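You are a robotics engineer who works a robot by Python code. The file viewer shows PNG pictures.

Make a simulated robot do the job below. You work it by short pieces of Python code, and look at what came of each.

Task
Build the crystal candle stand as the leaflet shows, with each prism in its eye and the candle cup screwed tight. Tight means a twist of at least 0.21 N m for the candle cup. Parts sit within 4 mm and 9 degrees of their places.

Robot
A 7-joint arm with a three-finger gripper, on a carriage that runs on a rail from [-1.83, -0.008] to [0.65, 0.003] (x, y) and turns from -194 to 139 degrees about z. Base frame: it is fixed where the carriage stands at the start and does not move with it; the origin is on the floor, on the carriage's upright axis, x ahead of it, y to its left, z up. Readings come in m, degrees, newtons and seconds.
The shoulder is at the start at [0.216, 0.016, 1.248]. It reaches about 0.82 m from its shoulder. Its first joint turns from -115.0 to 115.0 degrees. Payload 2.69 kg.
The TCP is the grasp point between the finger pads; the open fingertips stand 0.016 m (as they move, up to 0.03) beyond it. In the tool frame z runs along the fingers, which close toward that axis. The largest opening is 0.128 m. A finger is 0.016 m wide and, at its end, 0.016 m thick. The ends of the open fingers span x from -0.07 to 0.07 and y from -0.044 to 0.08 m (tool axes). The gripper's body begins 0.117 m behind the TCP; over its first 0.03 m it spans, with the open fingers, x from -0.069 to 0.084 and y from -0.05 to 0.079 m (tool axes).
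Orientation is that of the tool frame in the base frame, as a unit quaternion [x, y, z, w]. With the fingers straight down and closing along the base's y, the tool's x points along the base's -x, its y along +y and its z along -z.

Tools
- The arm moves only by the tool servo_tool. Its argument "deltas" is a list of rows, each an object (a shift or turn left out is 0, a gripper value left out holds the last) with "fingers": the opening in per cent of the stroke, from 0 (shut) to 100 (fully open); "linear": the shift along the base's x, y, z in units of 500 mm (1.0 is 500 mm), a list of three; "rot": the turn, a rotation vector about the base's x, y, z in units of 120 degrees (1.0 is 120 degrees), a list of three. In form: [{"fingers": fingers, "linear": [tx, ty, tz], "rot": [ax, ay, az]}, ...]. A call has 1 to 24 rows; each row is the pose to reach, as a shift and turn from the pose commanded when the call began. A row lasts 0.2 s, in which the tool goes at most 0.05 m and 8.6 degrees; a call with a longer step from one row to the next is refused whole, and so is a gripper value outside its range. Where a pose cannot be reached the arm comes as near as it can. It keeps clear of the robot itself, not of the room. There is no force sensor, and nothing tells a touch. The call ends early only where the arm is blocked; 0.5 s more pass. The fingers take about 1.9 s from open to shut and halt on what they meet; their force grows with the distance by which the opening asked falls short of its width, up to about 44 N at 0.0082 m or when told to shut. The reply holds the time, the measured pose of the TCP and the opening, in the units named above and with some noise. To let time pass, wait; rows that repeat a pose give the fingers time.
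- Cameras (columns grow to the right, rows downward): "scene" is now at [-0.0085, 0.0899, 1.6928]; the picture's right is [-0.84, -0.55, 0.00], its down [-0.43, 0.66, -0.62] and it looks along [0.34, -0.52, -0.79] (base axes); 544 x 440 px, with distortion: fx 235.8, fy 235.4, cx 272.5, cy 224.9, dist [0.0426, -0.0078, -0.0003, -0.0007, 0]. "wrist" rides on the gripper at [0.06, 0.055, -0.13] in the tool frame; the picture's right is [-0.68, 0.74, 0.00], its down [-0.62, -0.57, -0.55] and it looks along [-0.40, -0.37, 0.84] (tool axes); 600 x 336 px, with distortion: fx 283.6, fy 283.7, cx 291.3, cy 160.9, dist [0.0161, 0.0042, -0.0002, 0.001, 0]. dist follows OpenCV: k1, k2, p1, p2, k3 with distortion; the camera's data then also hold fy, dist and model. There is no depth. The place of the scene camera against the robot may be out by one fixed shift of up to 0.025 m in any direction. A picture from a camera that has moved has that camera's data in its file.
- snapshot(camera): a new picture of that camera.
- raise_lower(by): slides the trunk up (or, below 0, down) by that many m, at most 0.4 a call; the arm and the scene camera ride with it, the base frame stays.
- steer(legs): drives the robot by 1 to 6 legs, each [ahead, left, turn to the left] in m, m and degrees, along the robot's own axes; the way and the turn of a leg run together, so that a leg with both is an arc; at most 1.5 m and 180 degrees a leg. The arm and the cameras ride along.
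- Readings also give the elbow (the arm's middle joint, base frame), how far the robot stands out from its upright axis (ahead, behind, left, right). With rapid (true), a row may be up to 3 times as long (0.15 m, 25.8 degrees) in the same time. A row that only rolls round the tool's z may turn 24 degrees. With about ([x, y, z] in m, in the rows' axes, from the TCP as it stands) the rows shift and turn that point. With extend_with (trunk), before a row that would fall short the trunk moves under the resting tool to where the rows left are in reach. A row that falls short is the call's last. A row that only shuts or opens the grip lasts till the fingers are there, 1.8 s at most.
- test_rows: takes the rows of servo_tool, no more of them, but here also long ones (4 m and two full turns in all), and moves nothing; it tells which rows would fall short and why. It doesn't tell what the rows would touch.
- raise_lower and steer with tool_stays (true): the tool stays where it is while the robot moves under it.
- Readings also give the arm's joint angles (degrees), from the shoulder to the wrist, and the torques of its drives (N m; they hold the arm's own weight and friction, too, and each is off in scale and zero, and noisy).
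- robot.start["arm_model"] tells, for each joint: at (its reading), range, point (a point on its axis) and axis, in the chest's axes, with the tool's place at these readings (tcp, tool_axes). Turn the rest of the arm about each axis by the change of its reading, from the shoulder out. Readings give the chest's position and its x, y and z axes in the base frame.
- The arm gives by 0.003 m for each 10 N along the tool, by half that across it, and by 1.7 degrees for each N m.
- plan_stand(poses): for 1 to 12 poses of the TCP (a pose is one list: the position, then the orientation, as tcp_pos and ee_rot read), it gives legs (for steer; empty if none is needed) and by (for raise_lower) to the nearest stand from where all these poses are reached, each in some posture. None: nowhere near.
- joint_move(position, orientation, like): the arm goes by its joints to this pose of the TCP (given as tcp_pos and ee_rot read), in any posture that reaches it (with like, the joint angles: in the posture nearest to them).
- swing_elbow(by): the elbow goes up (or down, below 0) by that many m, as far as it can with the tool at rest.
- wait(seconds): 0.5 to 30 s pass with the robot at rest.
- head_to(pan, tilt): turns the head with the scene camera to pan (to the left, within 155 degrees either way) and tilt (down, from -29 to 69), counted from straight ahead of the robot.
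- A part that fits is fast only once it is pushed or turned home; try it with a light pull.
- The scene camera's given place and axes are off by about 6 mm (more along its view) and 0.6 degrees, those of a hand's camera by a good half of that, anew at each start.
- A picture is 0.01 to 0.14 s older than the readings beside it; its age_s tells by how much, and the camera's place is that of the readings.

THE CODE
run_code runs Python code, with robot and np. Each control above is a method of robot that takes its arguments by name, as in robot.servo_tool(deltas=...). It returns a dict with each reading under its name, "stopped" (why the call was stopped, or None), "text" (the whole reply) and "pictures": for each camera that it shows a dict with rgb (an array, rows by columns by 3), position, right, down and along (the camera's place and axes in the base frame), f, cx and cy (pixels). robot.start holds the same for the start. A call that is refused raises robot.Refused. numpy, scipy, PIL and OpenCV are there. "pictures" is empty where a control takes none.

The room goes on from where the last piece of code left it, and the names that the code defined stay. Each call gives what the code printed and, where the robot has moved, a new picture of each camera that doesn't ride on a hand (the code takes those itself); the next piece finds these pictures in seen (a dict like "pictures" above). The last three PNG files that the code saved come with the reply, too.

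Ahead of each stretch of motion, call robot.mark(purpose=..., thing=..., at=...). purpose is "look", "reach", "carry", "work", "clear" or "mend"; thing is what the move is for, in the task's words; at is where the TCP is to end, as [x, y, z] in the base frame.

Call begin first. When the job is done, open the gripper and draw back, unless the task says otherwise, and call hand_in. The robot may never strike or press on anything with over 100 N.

Request:
begin()

```text
The code runs in /workdir/runs/start0.
t: 0.0
tcp_pos: [0.6177, 0.0786, 1.1515]
ee_rot: [0.0, 1.0, -0.001, 0.0]
grip_width: 0.128
joint angles: [-5.8, -2.9, 31.4, 82.7, -22.0, 77.7, -13.2]
joint torques: [0.0, 0.06, -14.09, -5.19, 0.01, 0.06, -0.01]
elbow: [0.3927, 0.0425, 1.4958]
trunk travel left (down, up): [-0.885, 0.105]
robot x, y, heading: [0.002, -0.001, 0.2]
stands out: [0.861, 2.04, 0.232, 0.219]
chest position: [0.0002, -0.0005, 1.2681]
chest axes: [[1.0, 0.0, 0.0], [0.0, 1.0, 0.0], [0.0, 0.0, 1.0]]
head pan, tilt: [-56.9, 51.9]
at 0 s; pictures: scene
```

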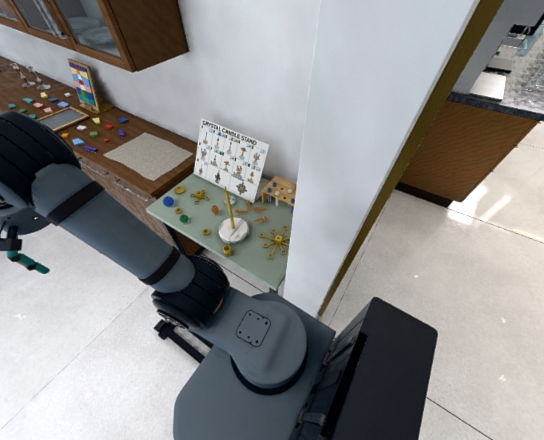

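```python
import json, os
print({k:(v if k!='pictures' else None) for k,v in robot.start.items()})
p=robot.start['pictures']
for k in p: print(k,{a:b for a,b in p[k].items() if a!='rgb'})
from PIL import Image
im=Image.fromarray(p['scene']['rgb'])
im.crop((130,100,330,300)).resize((1200,1200),Image.LANCZOS).save('z.png')
print(os.getcwd(), os.listdir('.'))
```

```text
{'stopped': None, 'text': 't: 0.0\ntcp_pos: [0.6177, 0.0786, 1.1515]\nee_rot: [0.0, 1.0, -0.001, 0.0]\ngrip_width: 0.128\njoint angles: [-5.8, -2.9, 31.4, 82.7, -22.0, 77.7, -13.2]\njoint torques: [0.0, 0.06, -14.09, -5.19, 0.01, 0.06, -0.01]\nelbow: [0.3927, 0.0425, 1.4958]\ntrunk travel left (down, up): [-0.885, 0.105]\nrobot x, y, heading: [0.002, -0.001, 0.2]\nstands out: [0.861, 2.04, 0.232, 0.219]\nchest position: [0.0002, -0.0005, 1.2681]\nchest axes: [[1.0, 0.0, 0.0], [0.0, 1.0, 0.0], [0.0, 0.0, 1.0]]\nhead pan, tilt: [-56.9, 51.9]', 't': 0.0, 'tcp_pos': [0.6177, 0.0786, 1.1515], 'ee_rot': [0.0, 1.0, -0.001, 0.0], 'grip_width': 0.128, 'joint angles': [-5.8, -2.9, 31.4, 82.7, -22.0, 77.7, -13.2], 'joint torques': [0.0, 0.06, -14.09, -5.19, 0.01, 0.06, -0.01], 'elbow': [0.3927, 0.0425, 1.4958], 'trunk travel left (down, up)': [-0.885, 0.105], 'robot x, y, heading': [0.002, -0.001, 0.2], 'stands out': [0.861, 2.04, 0.232, 0.219], 'chest position': [0.0002, -0.0005, 1.2681], 'chest axes': [[1.0, 0.0, 0.0], [0.0, 1.0, 0.0], [0.0, 0.0, 1.0]], 'head pan, tilt': [-56.9, 51.9], 'pictures': None, 'arm_model': {'at': [-5.79, -2.94, 31.45, 82.73, -21.95, 77.72, -13.23], 'range': [[-112.0, 112.0], [-135.0, 135.0], [-18.0, 155.0], [2.0, 147.0], [-164.0, 164.0], [-164.0, 164.0], [-172.0, 172.0]], 'point': [[0.06, 0.0, -0.1], [0.2162, 0.0158, -0.02], [0.2162, 0.0158, 0.0], [0.3939, 0.0431, 0.2267], [0.4754, 0.0556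, 0.2282], [0.6183, 0.0776, 0.1632], [0.6183, 0.0776, 0.0932]], 'axis': [[0.0, 0.0, -1.0], [0.0, 0.0, -1.0], [-0.1517, 0.9884, 0.0], [-0.1517, 0.9884, 0.0], [0.9017, 0.1384, -0.4096], [0.1981, 0.843, -0.5002], [0.0, 0.0, -1.0]], 'slides': [False, False, False, False, False, False, False], 'tcp': [0.6183, 0.0776, -0.1168], 'tool_axes': [[-1.0, -0.0001, 0.0], [-0.0001, 1.0, 0.0], [0.0, 0.0, -1.0]]}}
scene {'position': array([-0.0085,  0.0899,  1.6928]), 'right': array([-0.8375, -0.5465,  0.    ]), 'down': array([-0.43  ,  0.6591, -0.617 ]), 'along': array([ 0.3372, -0.5167, -0.787 ]), 'f': 235.8, 'cx': 272.5, 'cy': 224.9, 'fy': 235.4, 'dist': array([ 0.0426, -0.0078, -0.0003, -0.0007,  0.    ]), 'model': 'radial', 'age_s': 0.023}
wrist {'position': array([0.5596, 0.1323, 1.2789]), 'right': array([6.768e-01, 7.361e-01, 3.000e-04]), 'down': array([ 0.6149, -0.5656,  0.5495]), 'along': array([ 0.4047, -0.3718, -0.8355]), 'f': 283.6, 'cx': 291.3, 'cy': 160.9, 'fy': 283.7, 'dist': array([ 0.0161,  0.0042, -0.0002,  0.001 ,  0.    ]), 'model': 'radial', 'age_s': 0.048}
/workdir/runs/start0 ['now.json', '.link', '.new', '.mark', '.shown', 'z.png', 'printed.txt', 'pics']
at 0 s; pictures: z.png
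```

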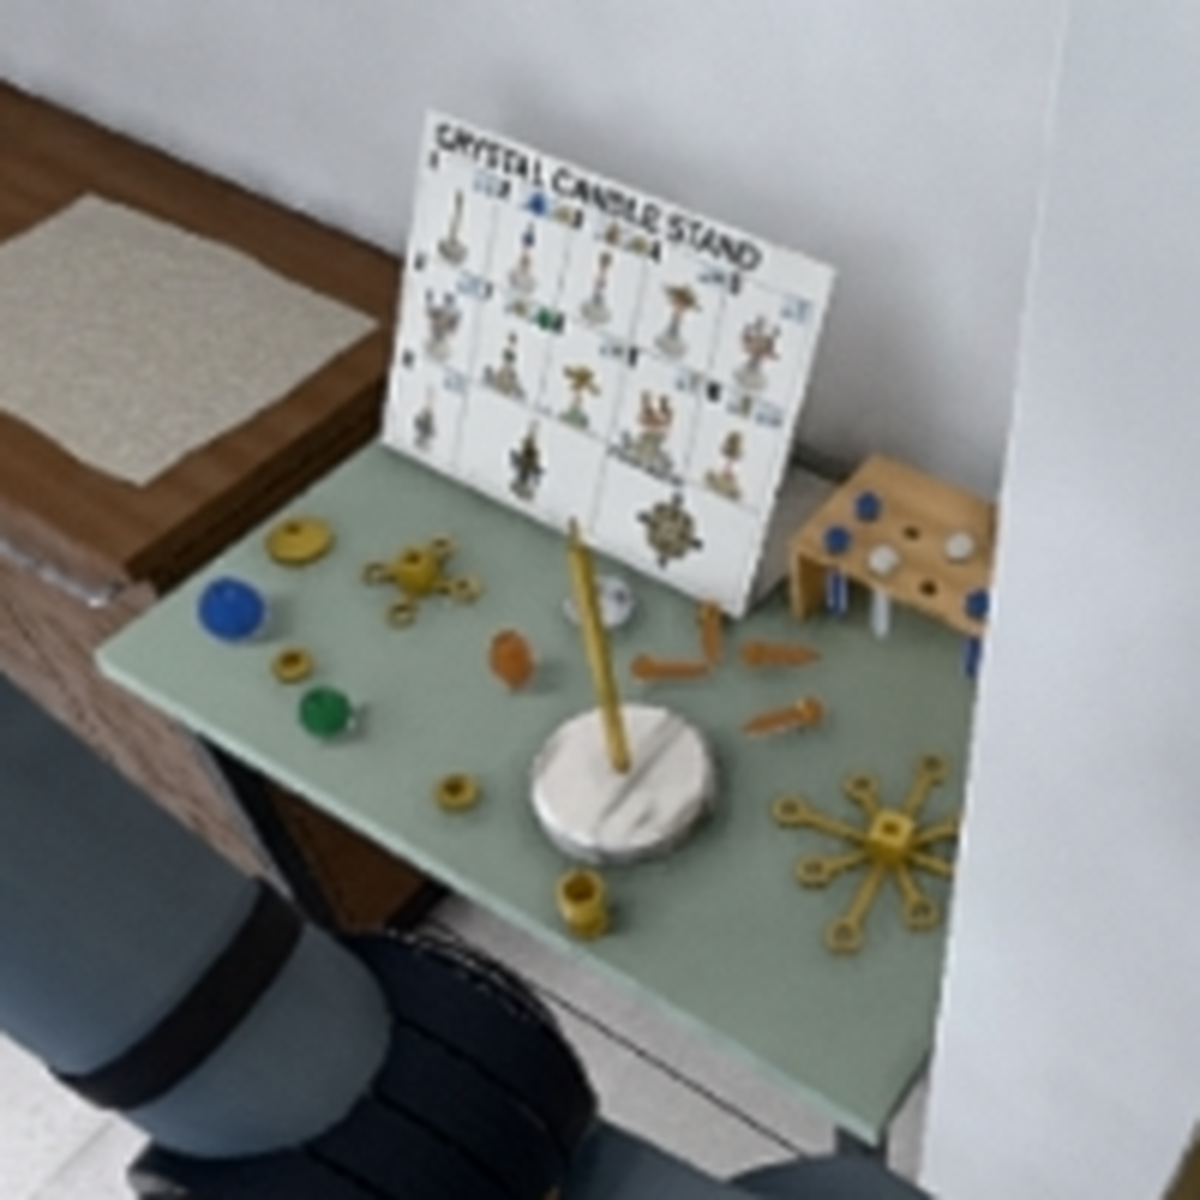

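```python
import cv2
from scipy.spatial.transform import Rotation as R
np.set_printoptions(precision=4, suppress=True, linewidth=160)
def Kof(c): return np.array([[c['f'],0,c['cx']],[0,c.get('fy',c['f']),c['cy']],[0,0,1.]])
def Rof(c):
    M=np.stack([c['right'],c['down'],c['along']],1).astype(float)
    u,s,vt=np.linalg.svd(M); return u@vt
def ray(c,uv):
    uv=np.array(uv,float).reshape(-1,1,2)
    n=cv2.undistortPoints(uv,Kof(c),np.array(c['dist'],float)).reshape(-1,2)
    d=np.c_[n,np.ones(len(n))]@Rof(c).T
    return d/np.linalg.norm(d,axis=1,keepdims=True)
def onz(c,uv,z):
    d=ray(c,uv); o=np.array(c['position'],float)
    t=(np.array(z)-o[2])/d[:,2]
    return np.squeeze(o+d*t[:,None])
def proj(c,P):
    P=np.array(P,float).reshape(-1,3)
    q=(P-c['position'])@Rof(c)
    uv,_=cv2.projectPoints(q,np.zeros(3),np.zeros(3),Kof(c),np.array(c['dist'],float))
    return np.squeeze(uv)
def tri(obs):
    A=np.zeros((3,3));b=np.zeros(3)
    for c,uv in obs:
        d=ray(c,uv)[0];M=np.eye(3)-np.outer(d,d);A+=M;b+=M@c['position']
    X=np.linalg.solve(A,b)
    return X,[np.round(proj(c,X)-uv,1) for c,uv in obs]
def crop(c,box,s,name):
    im=Image.fromarray(c['rgb'] if isinstance(c,dict) else c).crop(box)
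    im.resize((im.width*s,im.height*s),Image.BICUBIC).save(name)
S0=robot.start['pictures']['scene']
for z in (0.6,0.7,0.75):
    print(z)
    print(onz(S0,[(146.5,209),(276,289),(194,173),(233.7,230),(201,118),(269,145),(253,203),(290,290),(320,322)],z))
print(onz(S0,[(320,322),(157,330)],0))
Image.fromarray(robot.start['pictures']['wrist']['rgb']).resize((1200,672)).save('w.png')
Image.fromarray(S0['rgb']).resize((1088,880),Image.LANCZOS).save('s.png')
```

```text
0.6
[[ 1.1751 -0.309   0.6   ]
 [ 0.2296 -0.3061  0.6   ]
 [ 1.1784 -0.7154  0.6   ]
 [ 0.6271 -0.4736  0.6   ]
 [ 1.6635 -1.2994  0.6   ]
 [ 0.9258 -1.2912  0.6   ]
 [ 0.66   -0.7081  0.6   ]
 [ 0.1703 -0.3388  0.6   ]
 [-0.0151 -0.2846  0.6   ]]
0.7
[[ 1.0668 -0.2725  0.7   ]
 [ 0.2078 -0.2698  0.7   ]
 [ 1.0698 -0.6417  0.7   ]
 [ 0.5689 -0.422   0.7   ]
 [ 1.5105 -1.1723  0.7   ]
 [ 0.8403 -1.1648  0.7   ]
 [ 0.5989 -0.6351  0.7   ]
 [ 0.154  -0.2996  0.7   ]
 [-0.0145 -0.2503  0.7   ]]
0.75
[[ 1.0126 -0.2543  0.75  ]
 [ 0.1969 -0.2517  0.75  ]
 [ 1.0155 -0.6048  0.75  ]
 [ 0.5398 -0.3962  0.75  ]
 [ 1.434  -1.1087  0.75  ]
 [ 0.7976 -1.1016  0.75  ]
 [ 0.5683 -0.5986  0.75  ]
 [ 0.1458 -0.2799  0.75  ]
 [-0.0142 -0.2332  0.75  ]]
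[[-0.0188 -0.4902  0.    ]
 [ 0.8739  0.1471  0.    ]]
at 0 s; pictures: w.png, s.png
```

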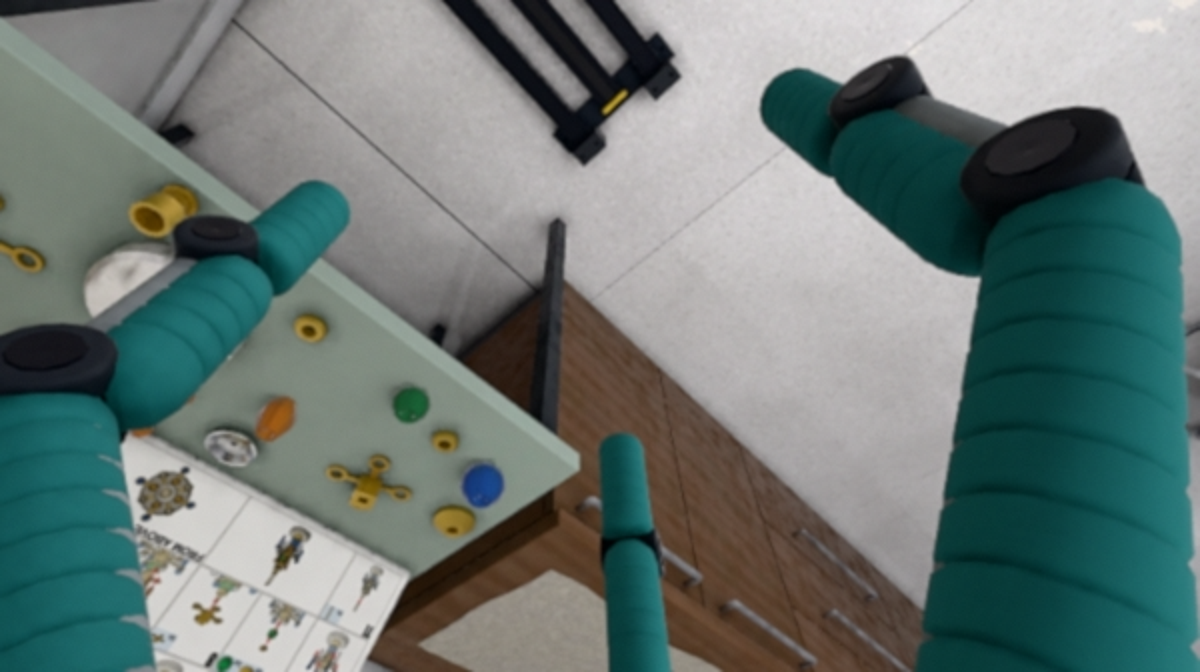

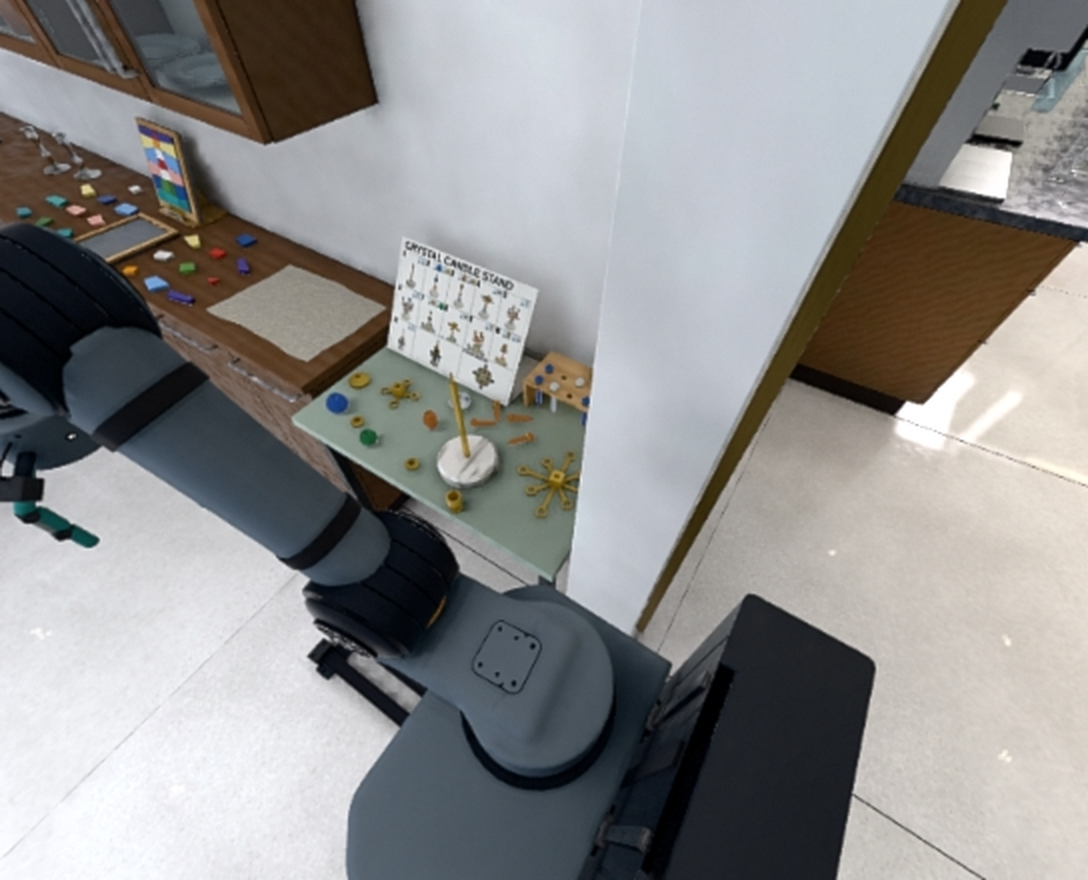

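```python
W0=robot.start['pictures']['wrist']
def sz(x,y): return (130+x/6-0.5,100+y/6-0.5)
def wz(x,y): return (x/2-0.5,y/2-0.5)
for n,a,b in [('blue',(232,608),(483,485)),('green',(325,711),(411,404)),('ring1',(292,663),(445,440)),('ring2',(457,790),(310,327)),('disc',(299,540),(454,521)),('orange',(511,657),(276,418)),('corner',(100,655),(578,458)),('cup top',(580,886),(150,219)),('clear',(600,600),(231,447)),('leafBL',(383,440),(410,574)),('star4',(416,562),(363,498))]:
    print(n,*tri([(S0,sz(*a)),(W0,wz(*b))]))
crop(W0,(40,180,300,336),5,'w.png')
```

```text
blue [ 0.8708 -0.3134  0.8316] [array([0.5, 1.4]), array([0.1, 3.3])]
green [ 0.7362 -0.2808  0.8229] [array([0.2, 1. ]), array([-0.2,  2.4])]
ring1 [ 0.8011 -0.305   0.8146] [array([0.3, 1.4]), array([-0.1,  3.1])]
ring2 [ 0.6092 -0.2878  0.8054] [array([0. , 0.8]), array([-0.3,  1.8])]
disc [ 0.9059 -0.4124  0.8113] [array([0.6, 1.5]), array([0.2, 3.3])]
orange [ 0.6499 -0.4024  0.8251] [array([0.2, 1.2]), array([-0.3,  2.7])]
corner [ 0.9394 -0.2256  0.8051] [array([0.7, 2.5]), array([0.1, 5.5])]
cup top [ 0.4566 -0.2601  0.8375] [array([-0. ,  0.4]), array([-0.2,  1. ])]
clear [ 0.6433 -0.5041  0.8065] [array([0.3, 1.3]), array([-0.4,  3. ])]
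leafBL [ 0.9447 -0.5542  0.8065] [array([0.8, 1.6]), array([0.3, 3.6])]
star4 [ 0.7905 -0.441   0.8257] [array([0.4, 1.1]), array([-0. ,  2.6])]
at 0 s; pictures: w.png
```

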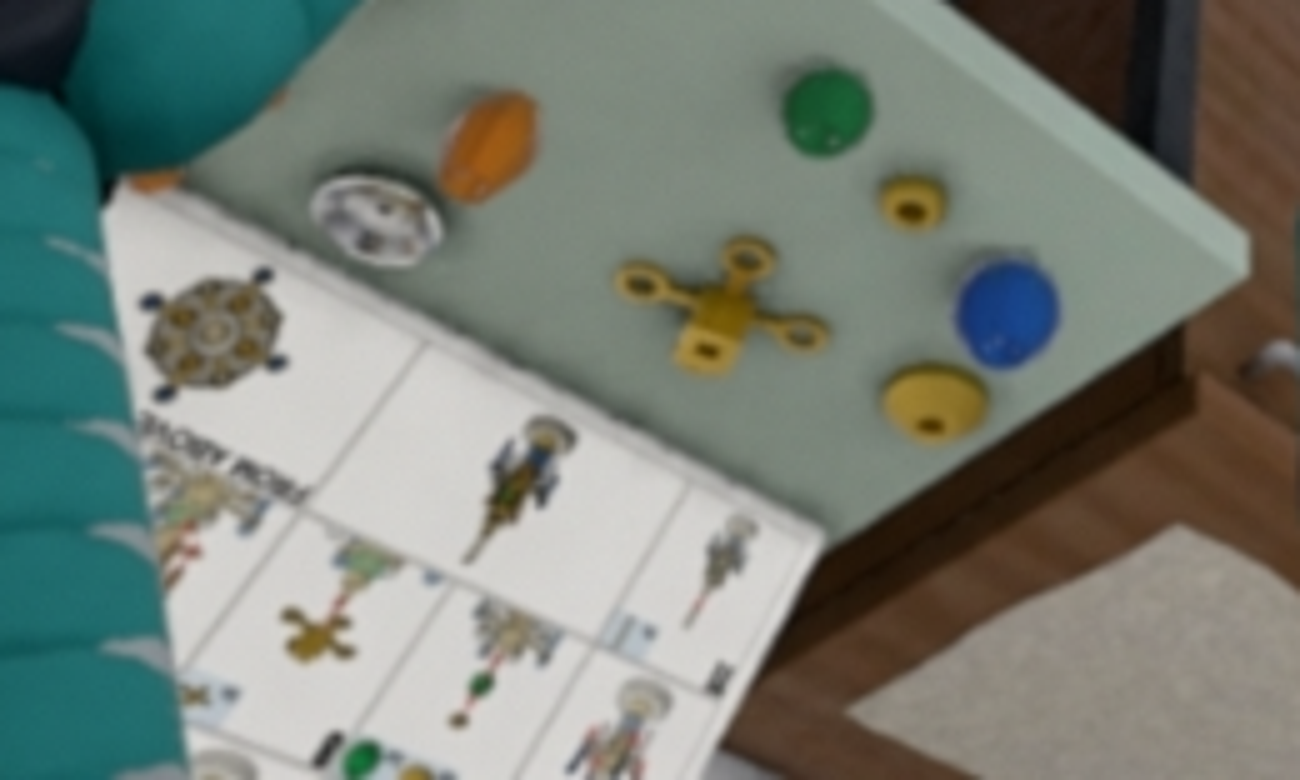

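```python
print(onz(S0,[sz(622,768),sz(890,835),sz(875,1135),sz(100,655),sz(745,615),sz(800,620)],[0.82,0.83,0.8,0.8,0.8,0.8]))
for z in (1.0,1.05,1.1): print('rodtop',onz(S0,sz(573,520),z))
for z in (0.86,0.88,0.9): print('rack',onz(S0,[sz(793,545),sz(872,455),sz(838,540),sz(978,603)],z))
print('wall floor',onz(S0,[(320,316)],0))
print('cab', [onz(S0,[(133,71),(188,51)],z) for z in (1.35,1.45)])
Q0=R.from_quat([0,1,0,0])
def down(yaw): return R.from_euler('z',yaw,degrees=True)*Q0
poses=[]
for P in [(0.87,-0.31,0.83),(0.906,-0.41,0.82),(0.32,-0.40,0.83),(0.5,-0.36,1.12),(0.40,-0.6,0.9),(0.33,-0.6,0.9),(0.456,-0.26,0.83)]:
    poses.append(list(P)+list(down(-47).as_quat()))
r=robot.plan_stand(poses=poses); print(r['text'])
```

```text
[[ 0.5104 -0.3702  0.82  ]
 [ 0.2987 -0.4243  0.83  ]
 [ 0.189  -0.2333  0.8   ]
 [ 0.9617 -0.2366  0.8   ]
 [ 0.539  -0.5698  0.8   ]
 [ 0.4957 -0.591   0.8   ]]
rodtop [ 0.5732 -0.4305  1.    ]
rodtop [ 0.5312 -0.3929  1.05  ]
rodtop [ 0.4893 -0.3553  1.1   ]
rack [[ 0.516  -0.6135  0.86  ]
 [ 0.5227 -0.7471  0.86  ]
 [ 0.4876 -0.6394  0.86  ]
 [ 0.3511 -0.6401  0.86  ]]
rack [[ 0.5034 -0.5967  0.88  ]
 [ 0.5099 -0.727   0.88  ]
 [ 0.4757 -0.6219  0.88  ]
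 [ 0.3425 -0.6226  0.88  ]]
rack [[ 0.4908 -0.5798  0.9   ]
 [ 0.4972 -0.7069  0.9   ]
 [ 0.4638 -0.6044  0.9   ]
 [ 0.3338 -0.6051  0.9   ]]
wall floor [-0.0014 -0.5263  0.    ]
cab [array([[ 0.9396, -0.4497,  1.35  ],
       [ 0.932 , -0.7118,  1.35  ]]), array([[ 0.663 , -0.2923,  1.45  ],
       [ 0.6577, -0.4779,  1.45  ]])]
legs: [[0.3707, 0.0016, 0.0], [0.0, 0.0, -60.0]]
by: 0.0
at 0 s; pictures: scene
```

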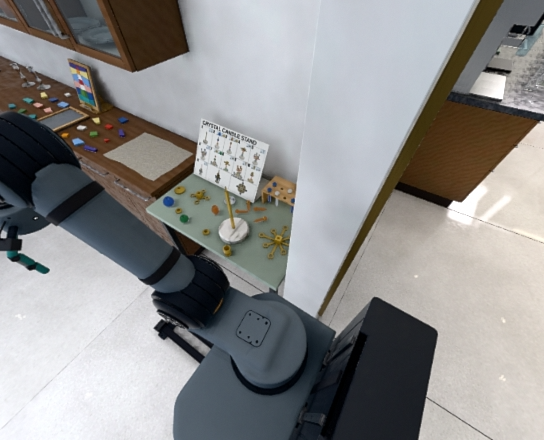

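```python
for z in (1.05,1.12): print(onz(S0,[(335,332),(272,292),(176,405),(205,348),(175,438),(375,297),(437,333)],z))
AM=robot.start['arm_model']
Ja=np.radians(AM['at']);Jp=np.array(AM['point']);Jx=np.array(AM['axis']);Jx/=np.linalg.norm(Jx,axis=1,keepdims=True)
Jr=np.radians(AM['range']);T0p=np.array(AM['tcp']);T0R=np.array(AM['tool_axes']).T
def fk(q):
    Rm=np.eye(3);t=np.zeros(3);pts=[];axs=[]
    for i in range(7):
        p=Rm@Jp[i]+t;a=Rm@Jx[i];pts.append(p);axs.append(a)
        Ri=R.from_rotvec(a*(q[i]-Ja[i])).as_matrix()
        t=Ri@(t-p)+p;Rm=Ri@Rm
    return Rm@T0p+t,Rm@T0R,np.array(pts),np.array(axs)
def ik(P,Rt,q0,it=100):
    q=np.array(q0,float)
    for _ in range(it):
        p,Rm,pts,axs=fk(q)
        e=np.r_[P-p,0.3*R.from_matrix(Rt@Rm.T).as_rotvec()]
        if np.linalg.norm(e)<2e-4: return q,True
        J=np.r_[np.cross(axs,p-pts).T,0.3*axs.T]
        dq=J.T@np.linalg.solve(J@J.T+1e-4*np.eye(6),e)
        dq*=min(1,0.2/np.abs(dq).max())
        q=np.clip(q+dq,Jr[:,0],Jr[:,1])
    return q,False
def tochest(P,Rt,x0,h,zc=1.268):
    Rh=R.from_euler('z',h,degrees=True).as_matrix()
    return Rh.T@(np.array(P)-[x0,0,zc]),Rh.T@Rt
for x0,h in [(0.37,-60),(0.45,-60),(0.45,-90),(0.52,-90)]:
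    print(x0,h)
    for P in [(0.87,-0.31,0.83),(0.906,-0.41,0.82),(0.30,-0.42,0.83),(0.51,-0.37,1.15),(0.51,-0.37,0.85),(0.48,-0.68,0.97),(0.3,-0.68,0.97),(0.456,-0.26,0.83)]:
        q,ok=ik(*tochest(P,down(-47).as_matrix(),x0,h),Ja)
        print('  ',P,ok,np.degrees(q).round())
```

```text
[[-0.0546 -0.1294  1.05  ]
 [ 0.1363 -0.1294  1.05  ]
 [ 0.172   0.189   1.05  ]
 [ 0.196   0.0768  1.05  ]
 [ 0.1343  0.2252  1.05  ]
 [-0.1099 -0.2744  1.05  ]
 [-0.2664 -0.2687  1.05  ]]
[[-0.0496 -0.1055  1.12  ]
 [ 0.1205 -0.1055  1.12  ]
 [ 0.1523  0.1782  1.12  ]
 [ 0.1737  0.0782  1.12  ]
 [ 0.1187  0.2105  1.12  ]
 [-0.0989 -0.2347  1.12  ]
 [-0.2383 -0.2297  1.12  ]]
0.37 -60
   (0.87, -0.31, 0.83) True [-25.  -9.  72.  93.  -5.  18.  16.]
   (0.906, -0.41, 0.82) True [-20.  -6.  85.  56. -12.  45.   1.]
   (0.3, -0.42, 0.83) True [ 40.   9.  69. 133.   6. -26. -55.]
   (0.51, -0.37, 1.15) True [ 13.  -3. -11. 142. -15.  57. -38.]
   (0.51, -0.37, 0.85) True [  9.   3.  68. 146.  10. -39. -16.]
   (0.48, -0.68, 0.97) True [ 21.   3.  63.  65. -16.  60. -53.]
   (0.3, -0.68, 0.97) True [ 36.   5.  64.  64. -17.  61. -70.]
   (0.456, -0.26, 0.83) False [ 10.  17.  94. 147.  27. -91. -13.]
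0.45 -60
   (0.87, -0.31, 0.83) True [-21.  -8.  68. 113.   1.  -1.  15.]
   (0.906, -0.41, 0.82) True [-16.  -6.  75.  85.  -6.  23.   3.]
   (0.3, -0.42, 0.83) True [ 50.   9.  68. 127.   4. -17. -68.]
   (0.51, -0.37, 1.15) True [ 25.  -2. -14. 145. -15.  58. -52.]
   (0.51, -0.37, 0.85) False [ 18.  14.  70. 147.  12. -44. -33.]
   (0.48, -0.68, 0.97) True [ 27.   4.  62.  68. -16.  59. -60.]
   (0.3, -0.68, 0.97) True [ 43.   4.  68.  53. -19.  69. -79.]
   (0.456, -0.26, 0.83) False [ 31.  22.  95. 147.  28. -94. -38.]
0.45 -90
   (0.87, -0.31, 0.83) True [-46. -20.  69. 105.  -2.   6.  21.]
   (0.906, -0.41, 0.82) True [-41. -16.  78.  76.  -8.  30.   6.]
   (0.3, -0.42, 0.83) True [ 24.  -3.  68. 132.   6. -23. -59.]
   (0.51, -0.37, 1.15) True [ -3. -16. -15. 145. -15.  58. -40.]
   (0.51, -0.37, 0.85) False [  0. -22.  70. 147.  12. -45. -10.]
   (0.48, -0.68, 0.97) True [  2.  -6.  60.  71. -15.  56. -54.]
   (0.3, -0.68, 0.97) True [ 15.  -2.  64.  63. -17.  62. -73.]
   (0.456, -0.26, 0.83) False [ 17. -63.  91. 147.  25. -85.  27.]
0.52 -90
   (0.87, -0.31, 0.83) True [-41. -21.  67. 121.   2. -10.  21.]
   (0.906, -0.41, 0.82) True [-35. -18.  73.  95.  -4.  14.   6.]
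   (0.3, -0.42, 0.83) True [ 32.  -0.  68. 124.   3. -14. -71.]
   (0.51, -0.37, 1.15) True [  9. -13. -16. 146. -16.  58. -54.]
   (0.51, -0.37, 0.85) False [ 12. -21.  70. 147.  12. -47. -22.]
   (0.48, -0.68, 0.97) True [  7.  -5.  60.  71. -15.  56. -60.]
   (0.3, -0.68, 0.97) True [ 20.  -1.  69.  50. -20.  71. -82.]
   (0.456, -0.26, 0.83) False [ 29. -40.  93. 147.  26. -89.  -6.]
at 0 s; pictures: none, as the robot has not moved
```

```python
LOG=[]
def show(r):
    print({k:r[k] for k in ('t','stopped','tcp_pos','ee_rot','grip_width','joint angles','robot x, y, heading') if k in r})
robot.mark(purpose='look',thing='leaflet',at=[0.747,-0.496,1.15])
r=robot.steer(legs=[[0.37,0.0016,0],[0,0,-60]]); print(r['text'])
r=robot.head_to(pan=-18,tilt=60); print(r['text'])
r=robot.snapshot(camera='wrist'); print(r['text'])
W1=r['pictures']['wrist']
print({a:b for a,b in W1.items() if a!='rgb'})
crop(W1,(0,0,600,336),2,'w.png')
```

```text
t: 4.9
tcp_pos: [0.7474, -0.4984, 1.1522]
ee_rot: [0.503, 0.864, 0.001, 0.0]
grip_width: 0.128
joint angles: [-5.7, -2.9, 31.4, 82.7, -21.8, 77.7, -13.4]
joint torques: [-0.91, -0.23, -14.35, -5.27, -0.02, 0.17, 0.05]
elbow: [0.6038, -0.3204, 1.4952]
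trunk travel left (down, up): [-0.885, 0.105]
robot x, y, heading: [0.3753, -0.0, -60.5]
stands out: [0.699, 1.291, 0.482, 2.165]
chest position: [0.3767, 0.0008, 1.2684]
chest axes: [[0.4943, -0.8693, -0.0001], [0.8693, 0.4943, 0.0004], [-0.0003, -0.0003, 1.0]]
head pan, tilt: [-56.9, 51.9]
t: 6.3
tcp_pos: [0.7478, -0.4981, 1.1522]
ee_rot: [0.503, 0.864, 0.0, 0.0]
grip_width: 0.128
joint angles: [-5.8, -2.9, 31.4, 82.7, -22.0, 77.7, -13.2]
joint torques: [-0.16, 0.14, -14.21, -5.06, 0.02, 0.08, -0.01]
elbow: [0.6089, -0.32, 1.4931]
trunk travel left (down, up): [-0.885, 0.105]
robot x, y, heading: [0.3753, -0.0, -60.5]
stands out: [0.699, 1.291, 0.482, 2.165]
chest position: [0.377, 0.0011, 1.2684]
chest axes: [[0.4944, -0.8692, 0.0], [0.8692, 0.4944, 0.0], [0.0, 0.0, 1.0]]
head pan, tilt: [-17.9, 60.1]
taken
{'position': array([ 0.7684, -0.4178,  1.28  ]), 'right': array([ 0.9746, -0.2237, -0.0004]), 'down': array([-0.1869, -0.8151,  0.5484]), 'along': array([-0.123 , -0.5345, -0.8362]), 'f': 283.6, 'cx': 291.3, 'cy': 160.9, 'fy': 283.7, 'dist': array([ 0.0161,  0.0042, -0.0002,  0.001 ,  0.    ]), 'model': 'radial', 'age_s': 0.041}
at 6 s; pictures: scene, w.png
```

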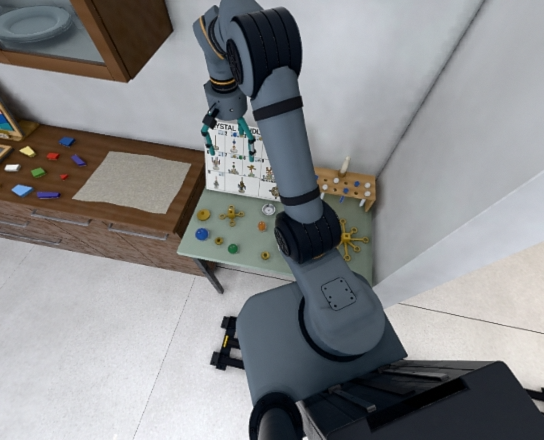

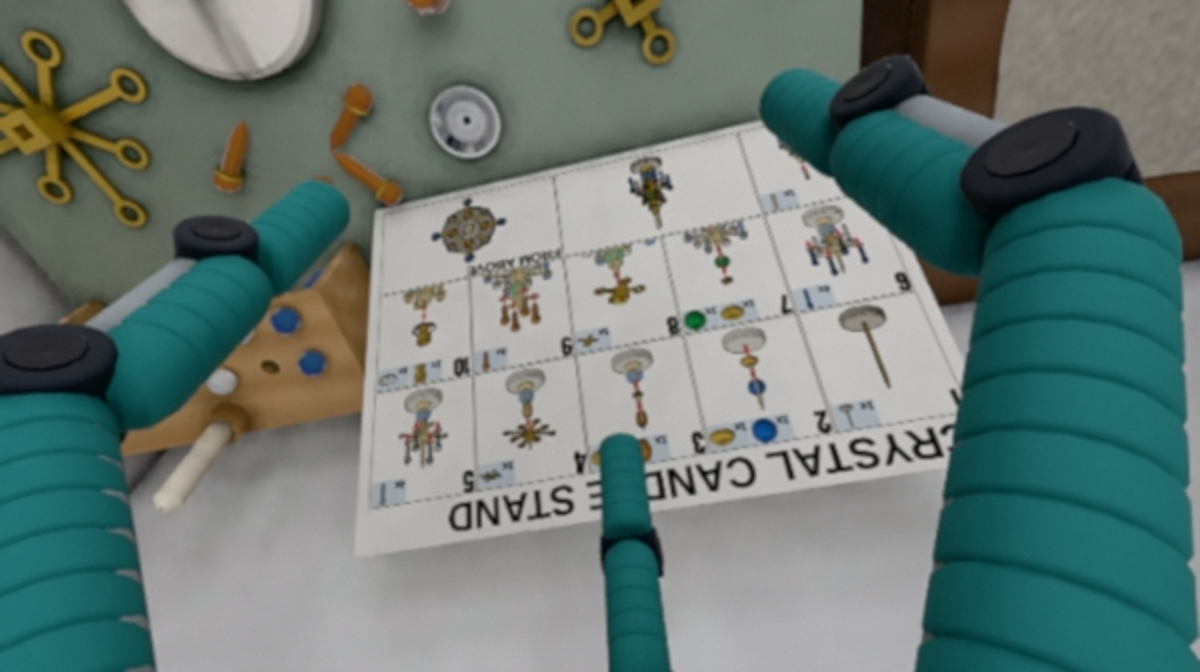

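```python
import pickle
def snap(cam='wrist',n=4):
    ims=[];cs=[];rs=[]
    for i in range(n):
        r=robot.snapshot(camera=cam);c=r['pictures'][cam];ims.append(c['rgb'].astype(float));cs.append(c);rs.append(r)
    c=dict(cs[-1])
    for k in ('position','right','down','along'): c[k]=np.mean([x[k] for x in cs],0)
    c['rgbf']=np.mean(ims,0);c['rgb']=np.clip(c['rgbf']+0.5,0,255).astype(np.uint8)
    c['sdpos']=np.std([x['position'] for x in cs],0)
    if 'tcp_pos' in rs[-1]:
        c['tcp']=np.mean([x['tcp_pos'] for x in rs],0); c['rot']=R.from_quat([x['ee_rot'] for x in rs]).mean(); c['grip']=np.mean([x['grip_width'] for x in rs])
    c['keys']=list(rs[-1].keys())
    return c
def rect(c,O,U,V,w,h,res,name=None):
    # O top-left, U right, V down (unit vectors), size in m
    nx,ny=int(w/res),int(h/res)
    gx,gy=np.meshgrid((np.arange(nx)+.5)*res,(np.arange(ny)+.5)*res)
    P=np.array(O)+gx[...,None]*np.array(U)+gy[...,None]*np.array(V)
    q=(P-c['position'])@Rof(c)
    x=q[...,0]/q[...,2];y=q[...,1]/q[...,2];k1,k2,p1,p2,k3=c['dist'];r2=x*x+y*y;s=1+k1*r2+k2*r2*r2
    xd=x*s+2*p1*x*y+p2*(r2+2*x*x);yd=y*s+p1*(r2+2*y*y)+2*p2*x*y
    mx=(c['f']*xd+c['cx']).astype(np.float32);my=(c['fy']*yd+c['cy']).astype(np.float32)
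    mx[q[...,2]<=0]=-10
    out=cv2.remap(c.get('rgbf',c['rgb']).astype(np.float32),mx,my,cv2.INTER_CUBIC)
    out=np.clip(out,0,255).astype(np.uint8)
    if name: Image.fromarray(out).save(name)
    return out
W1=snap(n=8);S1=snap('scene',6)
print(W1['keys'],W1['sdpos'])
print(tri([(W1,wz(356,555)),(S0,sz(835,268))]))
print(tri([(W1,wz(376,210)),(S0,sz(745,615))]))
a=np.radians(30)
rect(W1,(0.97,-0.73,1.09),(-1,0,0),(0,np.sin(a),-np.cos(a)),0.46,0.34,0.00033,'l.png')
crop(S1,(170,110,390,290),6,'z.png')
```

```text
['stopped', 'text', 'taken', 'pictures'] [0. 0. 0.]
(array([ 0.5428, -0.7189,  1.0495]), [array([0. , 4.4]), array([-0.4,  1.2])])
(array([ 0.5411, -0.5691,  0.7969]), [array([-0.1,  1.4]), array([-0.4,  0.3])])
at 6 s; pictures: l.png, z.png
```

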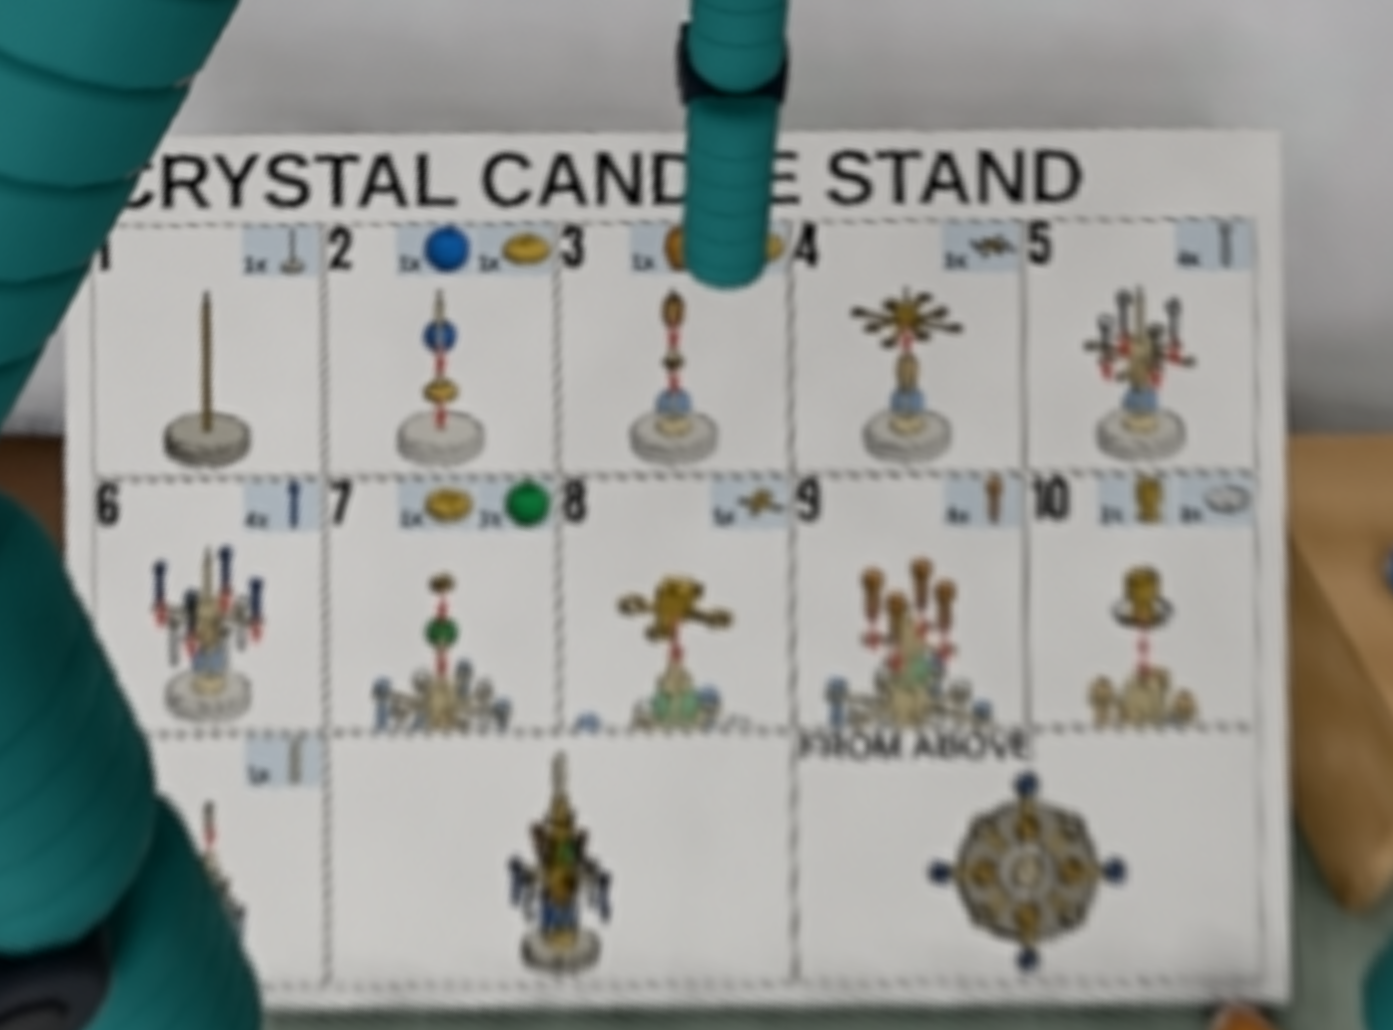

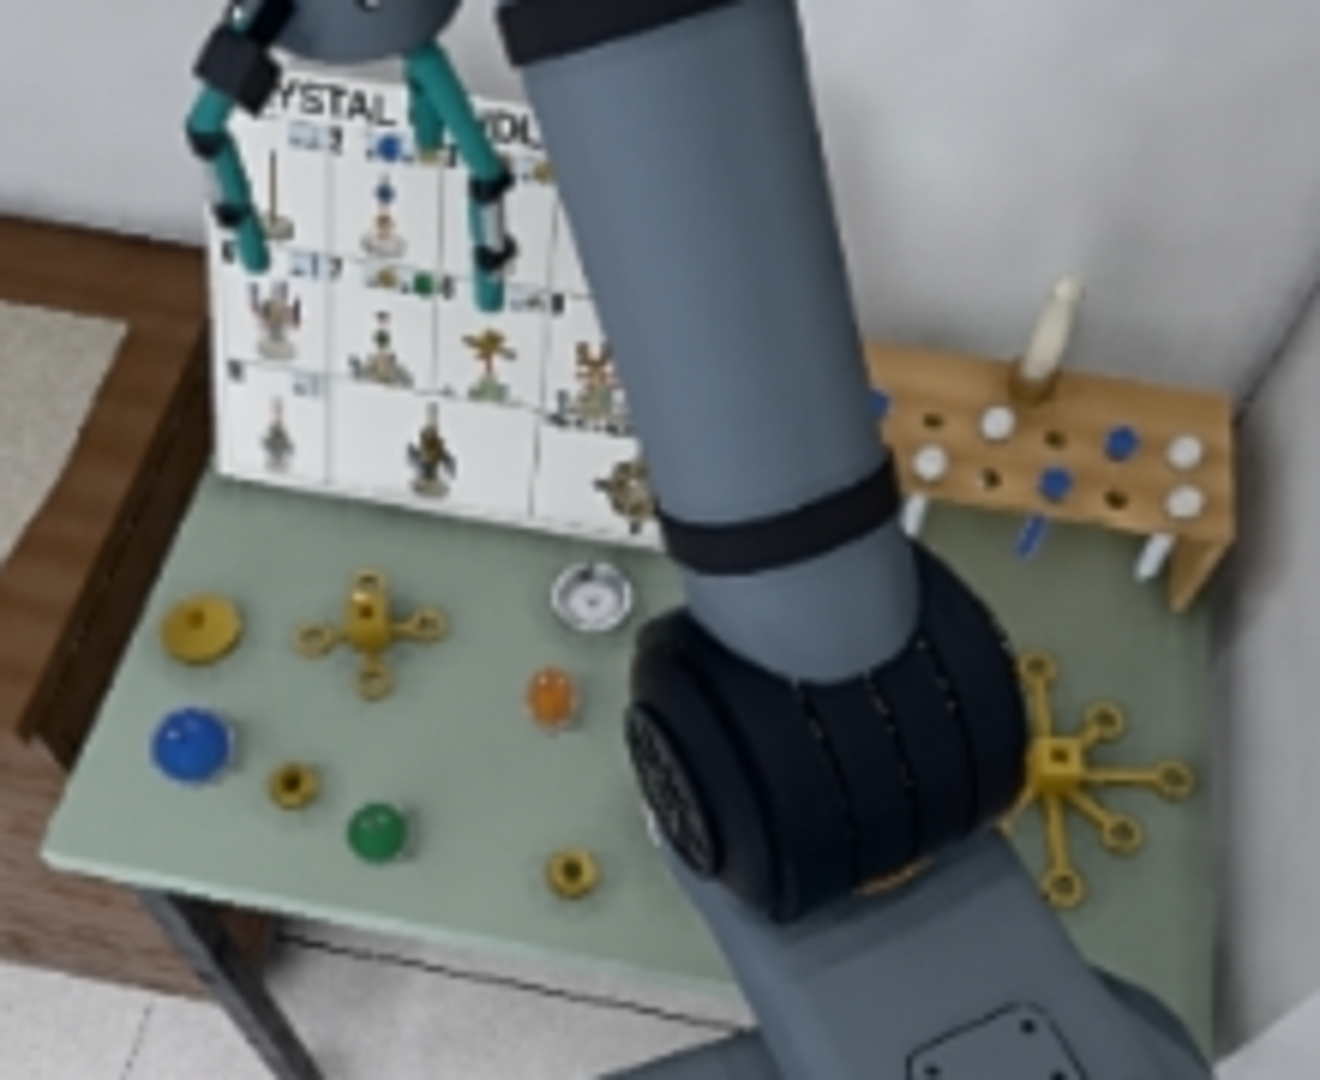

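```python
from PIL import ImageDraw
def toolcam(c,tcp,rot):
    Rm=rot.as_matrix()
    return Rm.T@(c['position']-tcp), Rm.T@Rof(c)
p0,R0=toolcam(W0,np.array(robot.start['tcp_pos']),R.from_quat(robot.start['ee_rot']))
p1,R1=toolcam(W1,np.array([0.7476,-0.4982,1.1522]),R.from_quat([0.503,0.864,0.0005,0]))
print(p0,p1);print(R0.T);print(R1.T)
def mkcam(c,pos,Rm):
    d=dict(c);d['position']=np.array(pos);d['right'],d['down'],d['along']=Rm.T;return d
XC_p=np.array([0.06,0.055,-0.13]);XC_R=R.from_matrix([R0,R1]).mean().as_matrix()
TC=mkcam(W1,XC_p,XC_R)
def sph_outline(c,C,rad,n=60):
    d=np.array(C)-c['position'];L=np.linalg.norm(d);d/=L
    a=np.cross(d,[0.3,0.5,0.81]);a/=np.linalg.norm(a);b=np.cross(d,a)
    t=np.linspace(0,2*np.pi,n)[:,None]
    k=rad/L
    return proj(c,c['position']+L*(np.sqrt(1-k*k)*d+k*(np.cos(t)*a+np.sin(t)*b)))
def circ(c,C,rad,n=60):
    t=np.linspace(0,2*np.pi,n)
    return proj(c,np.array(C)+rad*np.c_[np.cos(t),np.sin(t),0*t])
def view(c,box=None,s=2,name='w.png',lines=(),pts=(),grid=0,gain=1):
    H,W=c['rgb'].shape[:2]
    box=box or (0,0,W,H); box=tuple(int(v) for v in box)
    im=Image.fromarray(np.clip(c['rgb']*float(gain),0,255).astype(np.uint8)).crop(box);im=im.resize((im.width*s,im.height*s),Image.BICUBIC)
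    d=ImageDraw.Draw(im)
    f=lambda uv:[((u-box[0]+.5)*s,(v-box[1]+.5)*s) for u,v in np.reshape(uv,(-1,2))]
    for L in lines: d.line(f(L),fill=(255,0,0),width=1)
    for p in pts:
        for x,y in f(p): d.line([(x-5,y),(x+5,y)],fill=(255,0,255));d.line([(x,y-5),(x,y+5)],fill=(255,0,255))
    if grid:
        for u in range(-(-box[0]//grid)*grid,box[2],grid):
            x=(u-box[0]+.5)*s;d.line([(x,0),(x,8)],fill=(255,255,0));d.text((x+2,8),str(u),fill=(255,255,0))
        for v in range(-(-box[1]//grid)*grid,box[3],grid):
            y=(v-box[1]+.5)*s;d.line([(0,y),(8,y)],fill=(255,255,0));d.text((10,y-5),str(v),fill=(255,255,0))
    if name: im.save(name)
    return im
FA=np.radians([90,-30,210])
def tips(w,z): return np.c_[(w/2+.008)*np.cos(FA),(w/2+.008)*np.sin(FA),[z]*3]
view(W1,lines=[sph_outline(TC,t,0.008) for t in tips(0.128,0.008)],s=2)
```

```text
[ 0.0581  0.0534 -0.1275] [ 0.0597  0.0579 -0.1277]
[[-0.6768  0.7361 -0.0018]
 [-0.6149 -0.5667 -0.5484]
 [-0.4047 -0.3701  0.8362]]
[[-0.6758  0.7371  0.0007]
 [-0.6162 -0.5645 -0.5492]
 [-0.4045 -0.3716  0.8357]]
at 6 s; pictures: w.png
```

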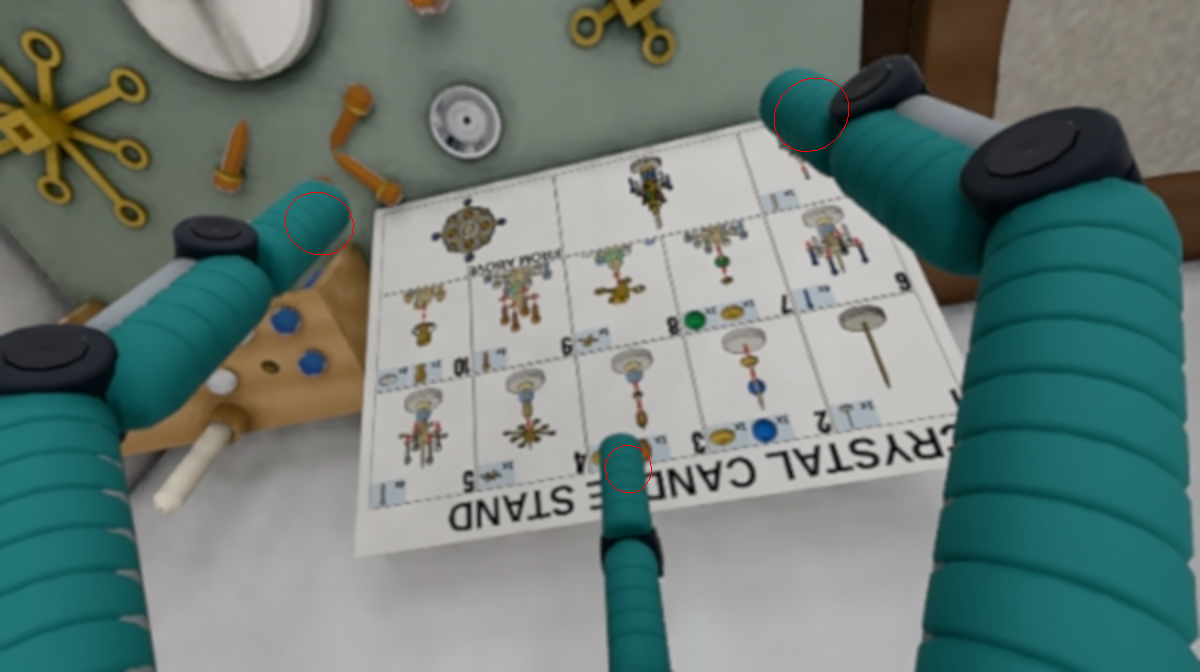

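```python
def s1z(x,y): return (170+x/6-0.5,110+y/6-0.5)
print('upper cab corner',tri([(S0,(133,70.5)),(S1,(128,82))]))
print('upper cab back',tri([(S0,(188,51)),(S1,(173,29))]))
print('low cab corner',tri([(S0,sz(128,555)),(S1,s1z(20,725))]))
for n,a,b,w in [('blue',(232,608),(191,744),(483,485)),('green',(325,711),(378,831),(411,404)),('ring1',(292,663),(294,784),(445,440)),('ring2',(457,790),(573,872),(310,327)),('disc',(299,540),(202,627),(454,521)),('orange',(511,657),(551,697),(276,418))]:
    print(n,*tri([(S0,sz(*a)),(S1,s1z(*b)),(W0,wz(*w))]))
print('dish',tri([(S1,s1z(591,600)),(W1,wz(466,120)),(W0,wz(231,447))]))
print('table right', onz(S1,[s1z(1213,1040),s1z(1213,640)],0.795))
class St: pass
C=St(); C.p=np.array([0.7476,-0.4982,1.1522]); C.r=down(-60.4); C.f=100.; C.last=None; C.hist=[]
def dense(way,rad=0.05):
    # way: list of (pos,rot[,speed]) incl. start; corners rounded
    P=[np.array(w[0],float) for w in way];Rs=[w[1] for w in way];V=[w[2] if len(w)>2 else 0.22 for w in way]
    n=len(P);segs=[]
    L=[np.linalg.norm(P[i+1]-P[i]) for i in range(n-1)]
    def at(i,u): return P[i]+(P[i+1]-P[i])*u, R.from_rotvec((Rs[i+1]*Rs[i].inv()).as_rotvec()*u)*Rs[i]
    rr=[0]+[min(way[i][3] if len(way[i])>3 else rad,0.5*L[i-1],0.5*L[i]) for i in range(1,n-1)]+[0]
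    out=[]
    for i in range(n-1):
        u0=rr[i]/L[i] if L[i]>1e-9 else 0;u1=1-rr[i+1]/L[i] if L[i]>1e-9 else 1
        for u in np.linspace(u0,u1,40): out.append((*at(i,u),V[i+1]))
        if i<n-2 and rr[i+1]>0:
            a,ra=at(i,u1);b,rb=at(i+1,rr[i+1]/L[i+1]);m,rm=P[i+1],Rs[i+1]
            va=(ra*rm.inv()).as_rotvec();vb=(rb*rm.inv()).as_rotvec()
            for t in np.linspace(0,1,20)[1:-1]:
                out.append(((1-t)**2*a+2*t*(1-t)*m+t*t*b,R.from_rotvec((1-t)**2*va+t*t*vb)*rm,V[i+1]*(1-t)+V[i+2]*t))
    return out
def timed(D,acc=0.6,wmax=40.):
    P=np.array([d[0] for d in D]);n=len(D)
    ds=np.linalg.norm(np.diff(P,axis=0),axis=1);da=np.array([np.degrees((D[i+1][1]*D[i][1].inv()).magnitude()) for i in range(n-1)])
    s=np.maximum(np.maximum(ds,da/wmax*0.22),1e-9)
    vseg=np.array([min(0.22,D[i+1][2]*s[i]/max(ds[i],1e-12)) for i in range(n-1)])
    v=np.r_[0,np.minimum(vseg[:-1],vseg[1:]),0]
    for i in range(1,n): v[i]=min(v[i],np.sqrt(v[i-1]**2+2*acc*s[i-1]))
    for i in range(n-2,-1,-1): v[i]=min(v[i],np.sqrt(v[i+1]**2+2*acc*s[i]))
    t=np.r_[0,np.cumsum(2*s/np.maximum(v[:-1]+v[1:],1e-6))]
    N=max(1,int(np.ceil(t[-1]/0.2)));out=[]
    for tk in np.arange(1,N+1)/N*t[-1]:
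        i=min(max(np.searchsorted(t,tk)-1,0),n-2);u=np.clip((tk-t[i])/max(t[i+1]-t[i],1e-12),0,1)
        out.append((P[i]+(P[i+1]-P[i])*u,R.from_rotvec((D[i+1][1]*D[i][1].inv()).as_rotvec()*u)*D[i][1]))
    out[-1]=(D[-1][0],D[-1][1])
    return out
def torows(ps,fs):
    return [dict(fingers=float(f),linear=[float(x) for x in (p-C.p)/0.5],rot=[float(x) for x in np.degrees((r*C.r.inv()).as_rotvec())/120]) for (p,r),f in zip(ps,fs)]
def pct(w): return float(np.clip(w/0.128*100,0,100))
def send(ps,fs,verbose=True,**kw):
    for k in range(0,len(ps),24):
        pp,ff=ps[k:k+24],fs[k:k+24]
        r=robot.servo_tool(deltas=torows(pp,ff),**kw)
        C.p,C.r,C.f=np.array(pp[-1][0]),pp[-1][1],ff[-1];C.last=r
        e=np.array(r['tcp_pos'])-C.p;er=np.degrees((R.from_quat(r['ee_rot'])*C.r.inv()).as_rotvec())
        C.hist.append((C.p.copy(),C.r,r))
        if verbose: print('t',r['t'],'rows',len(pp),'tcp',r['tcp_pos'],'err mm',(e*1000).round(1),'deg',er.round(2),'grip',r['grip_width'],'q',r['joint angles'],'tq',r['joint torques'],'chest z',r['chest position'][2],'stopped',r['stopped'])
        if r['stopped'] or np.linalg.norm(e)>0.008:
            print(r['text']); raise RuntimeError('move fell short')
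    return r
def plan(way,rad=0.05):
    return timed(dense([(C.p,C.r)]+list(way),rad))
def test(way,rad=0.05):
    ps=plan(way,rad)
    if len(ps)>24: ps=[ps[i] for i in np.linspace(0,len(ps)-1,24).round().astype(int)]
    r=robot.test_rows(deltas=torows(ps,[C.f]*len(ps)));print(len(ps),r['text']);return r
def go(way,w=None,frow=0,rad=0.05,**kw):
    ps=plan(way,rad)
    fs=[C.f if (w is None or i<frow) else pct(w) for i in range(len(ps))]
    return send(ps,fs,**kw)
def grip(w): return send([(C.p,C.r)],[pct(w)])
PICS={}
def look(name,n=4):
    c=snap('wrist',n);r=C.last
    c['cp'],c['cr']=C.p.copy(),C.r;c['tcp']=np.array(r['tcp_pos']);c['rot']=R.from_quat(r['ee_rot']);c['grip']=r['grip_width']
    c['given']=(c['position'].copy(),Rof(c));PICS[name]=c
    return c
_=test([((0.90,-0.405,0.93),down(-30))])
```

```text
upper cab corner (array([ 0.9979, -0.4823,  1.3284]), [array([-0.1,  0.7]), array([-0.1, -1.1])])
upper cab back (array([ 0.9965, -0.7673,  1.328 ]), [array([ 0. , -0.5]), array([0.1, 0.7])])
low cab corner (array([ 0.9991, -0.3131,  0.834 ]), [array([ 0., -0.]), array([-0.,  0.])])
blue [ 0.883  -0.3239  0.8208] [array([1.2, 0.7]), array([0.7, 1.2]), array([1.7, 4.2])]
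green [ 0.7426 -0.2885  0.8156] [array([0.9, 0.4]), array([0.4, 1.3]), array([0.8, 3.5])]
ring1 [ 0.8109 -0.3149  0.8048] [array([1.1, 0.6]), array([0.6, 1.3]), array([1.2, 4.2])]
ring2 [ 0.6119 -0.2926  0.8015] [array([0.5, 0.3]), array([0.2, 1. ]), array([0.3, 2.9])]
disc [ 0.9178 -0.4246  0.8013] [array([1.3, 0.6]), array([0.5, 1.4]), array([1.4, 4.2])]
orange [ 0.6533 -0.409   0.821 ] [array([0.8, 0.6]), array([0.2, 1.2]), array([0.3, 3.8])]
dish (array([ 0.6456, -0.5129,  0.7945]), [array([0.6, 0.9]), array([-0.3,  1.5]), array([1.3, 1.6])])
table right [[ 0.1962 -0.271   0.795 ]
 [ 0.1951 -0.5741  0.795 ]]
9 every row is in reach
at 6 s; pictures: scene
```

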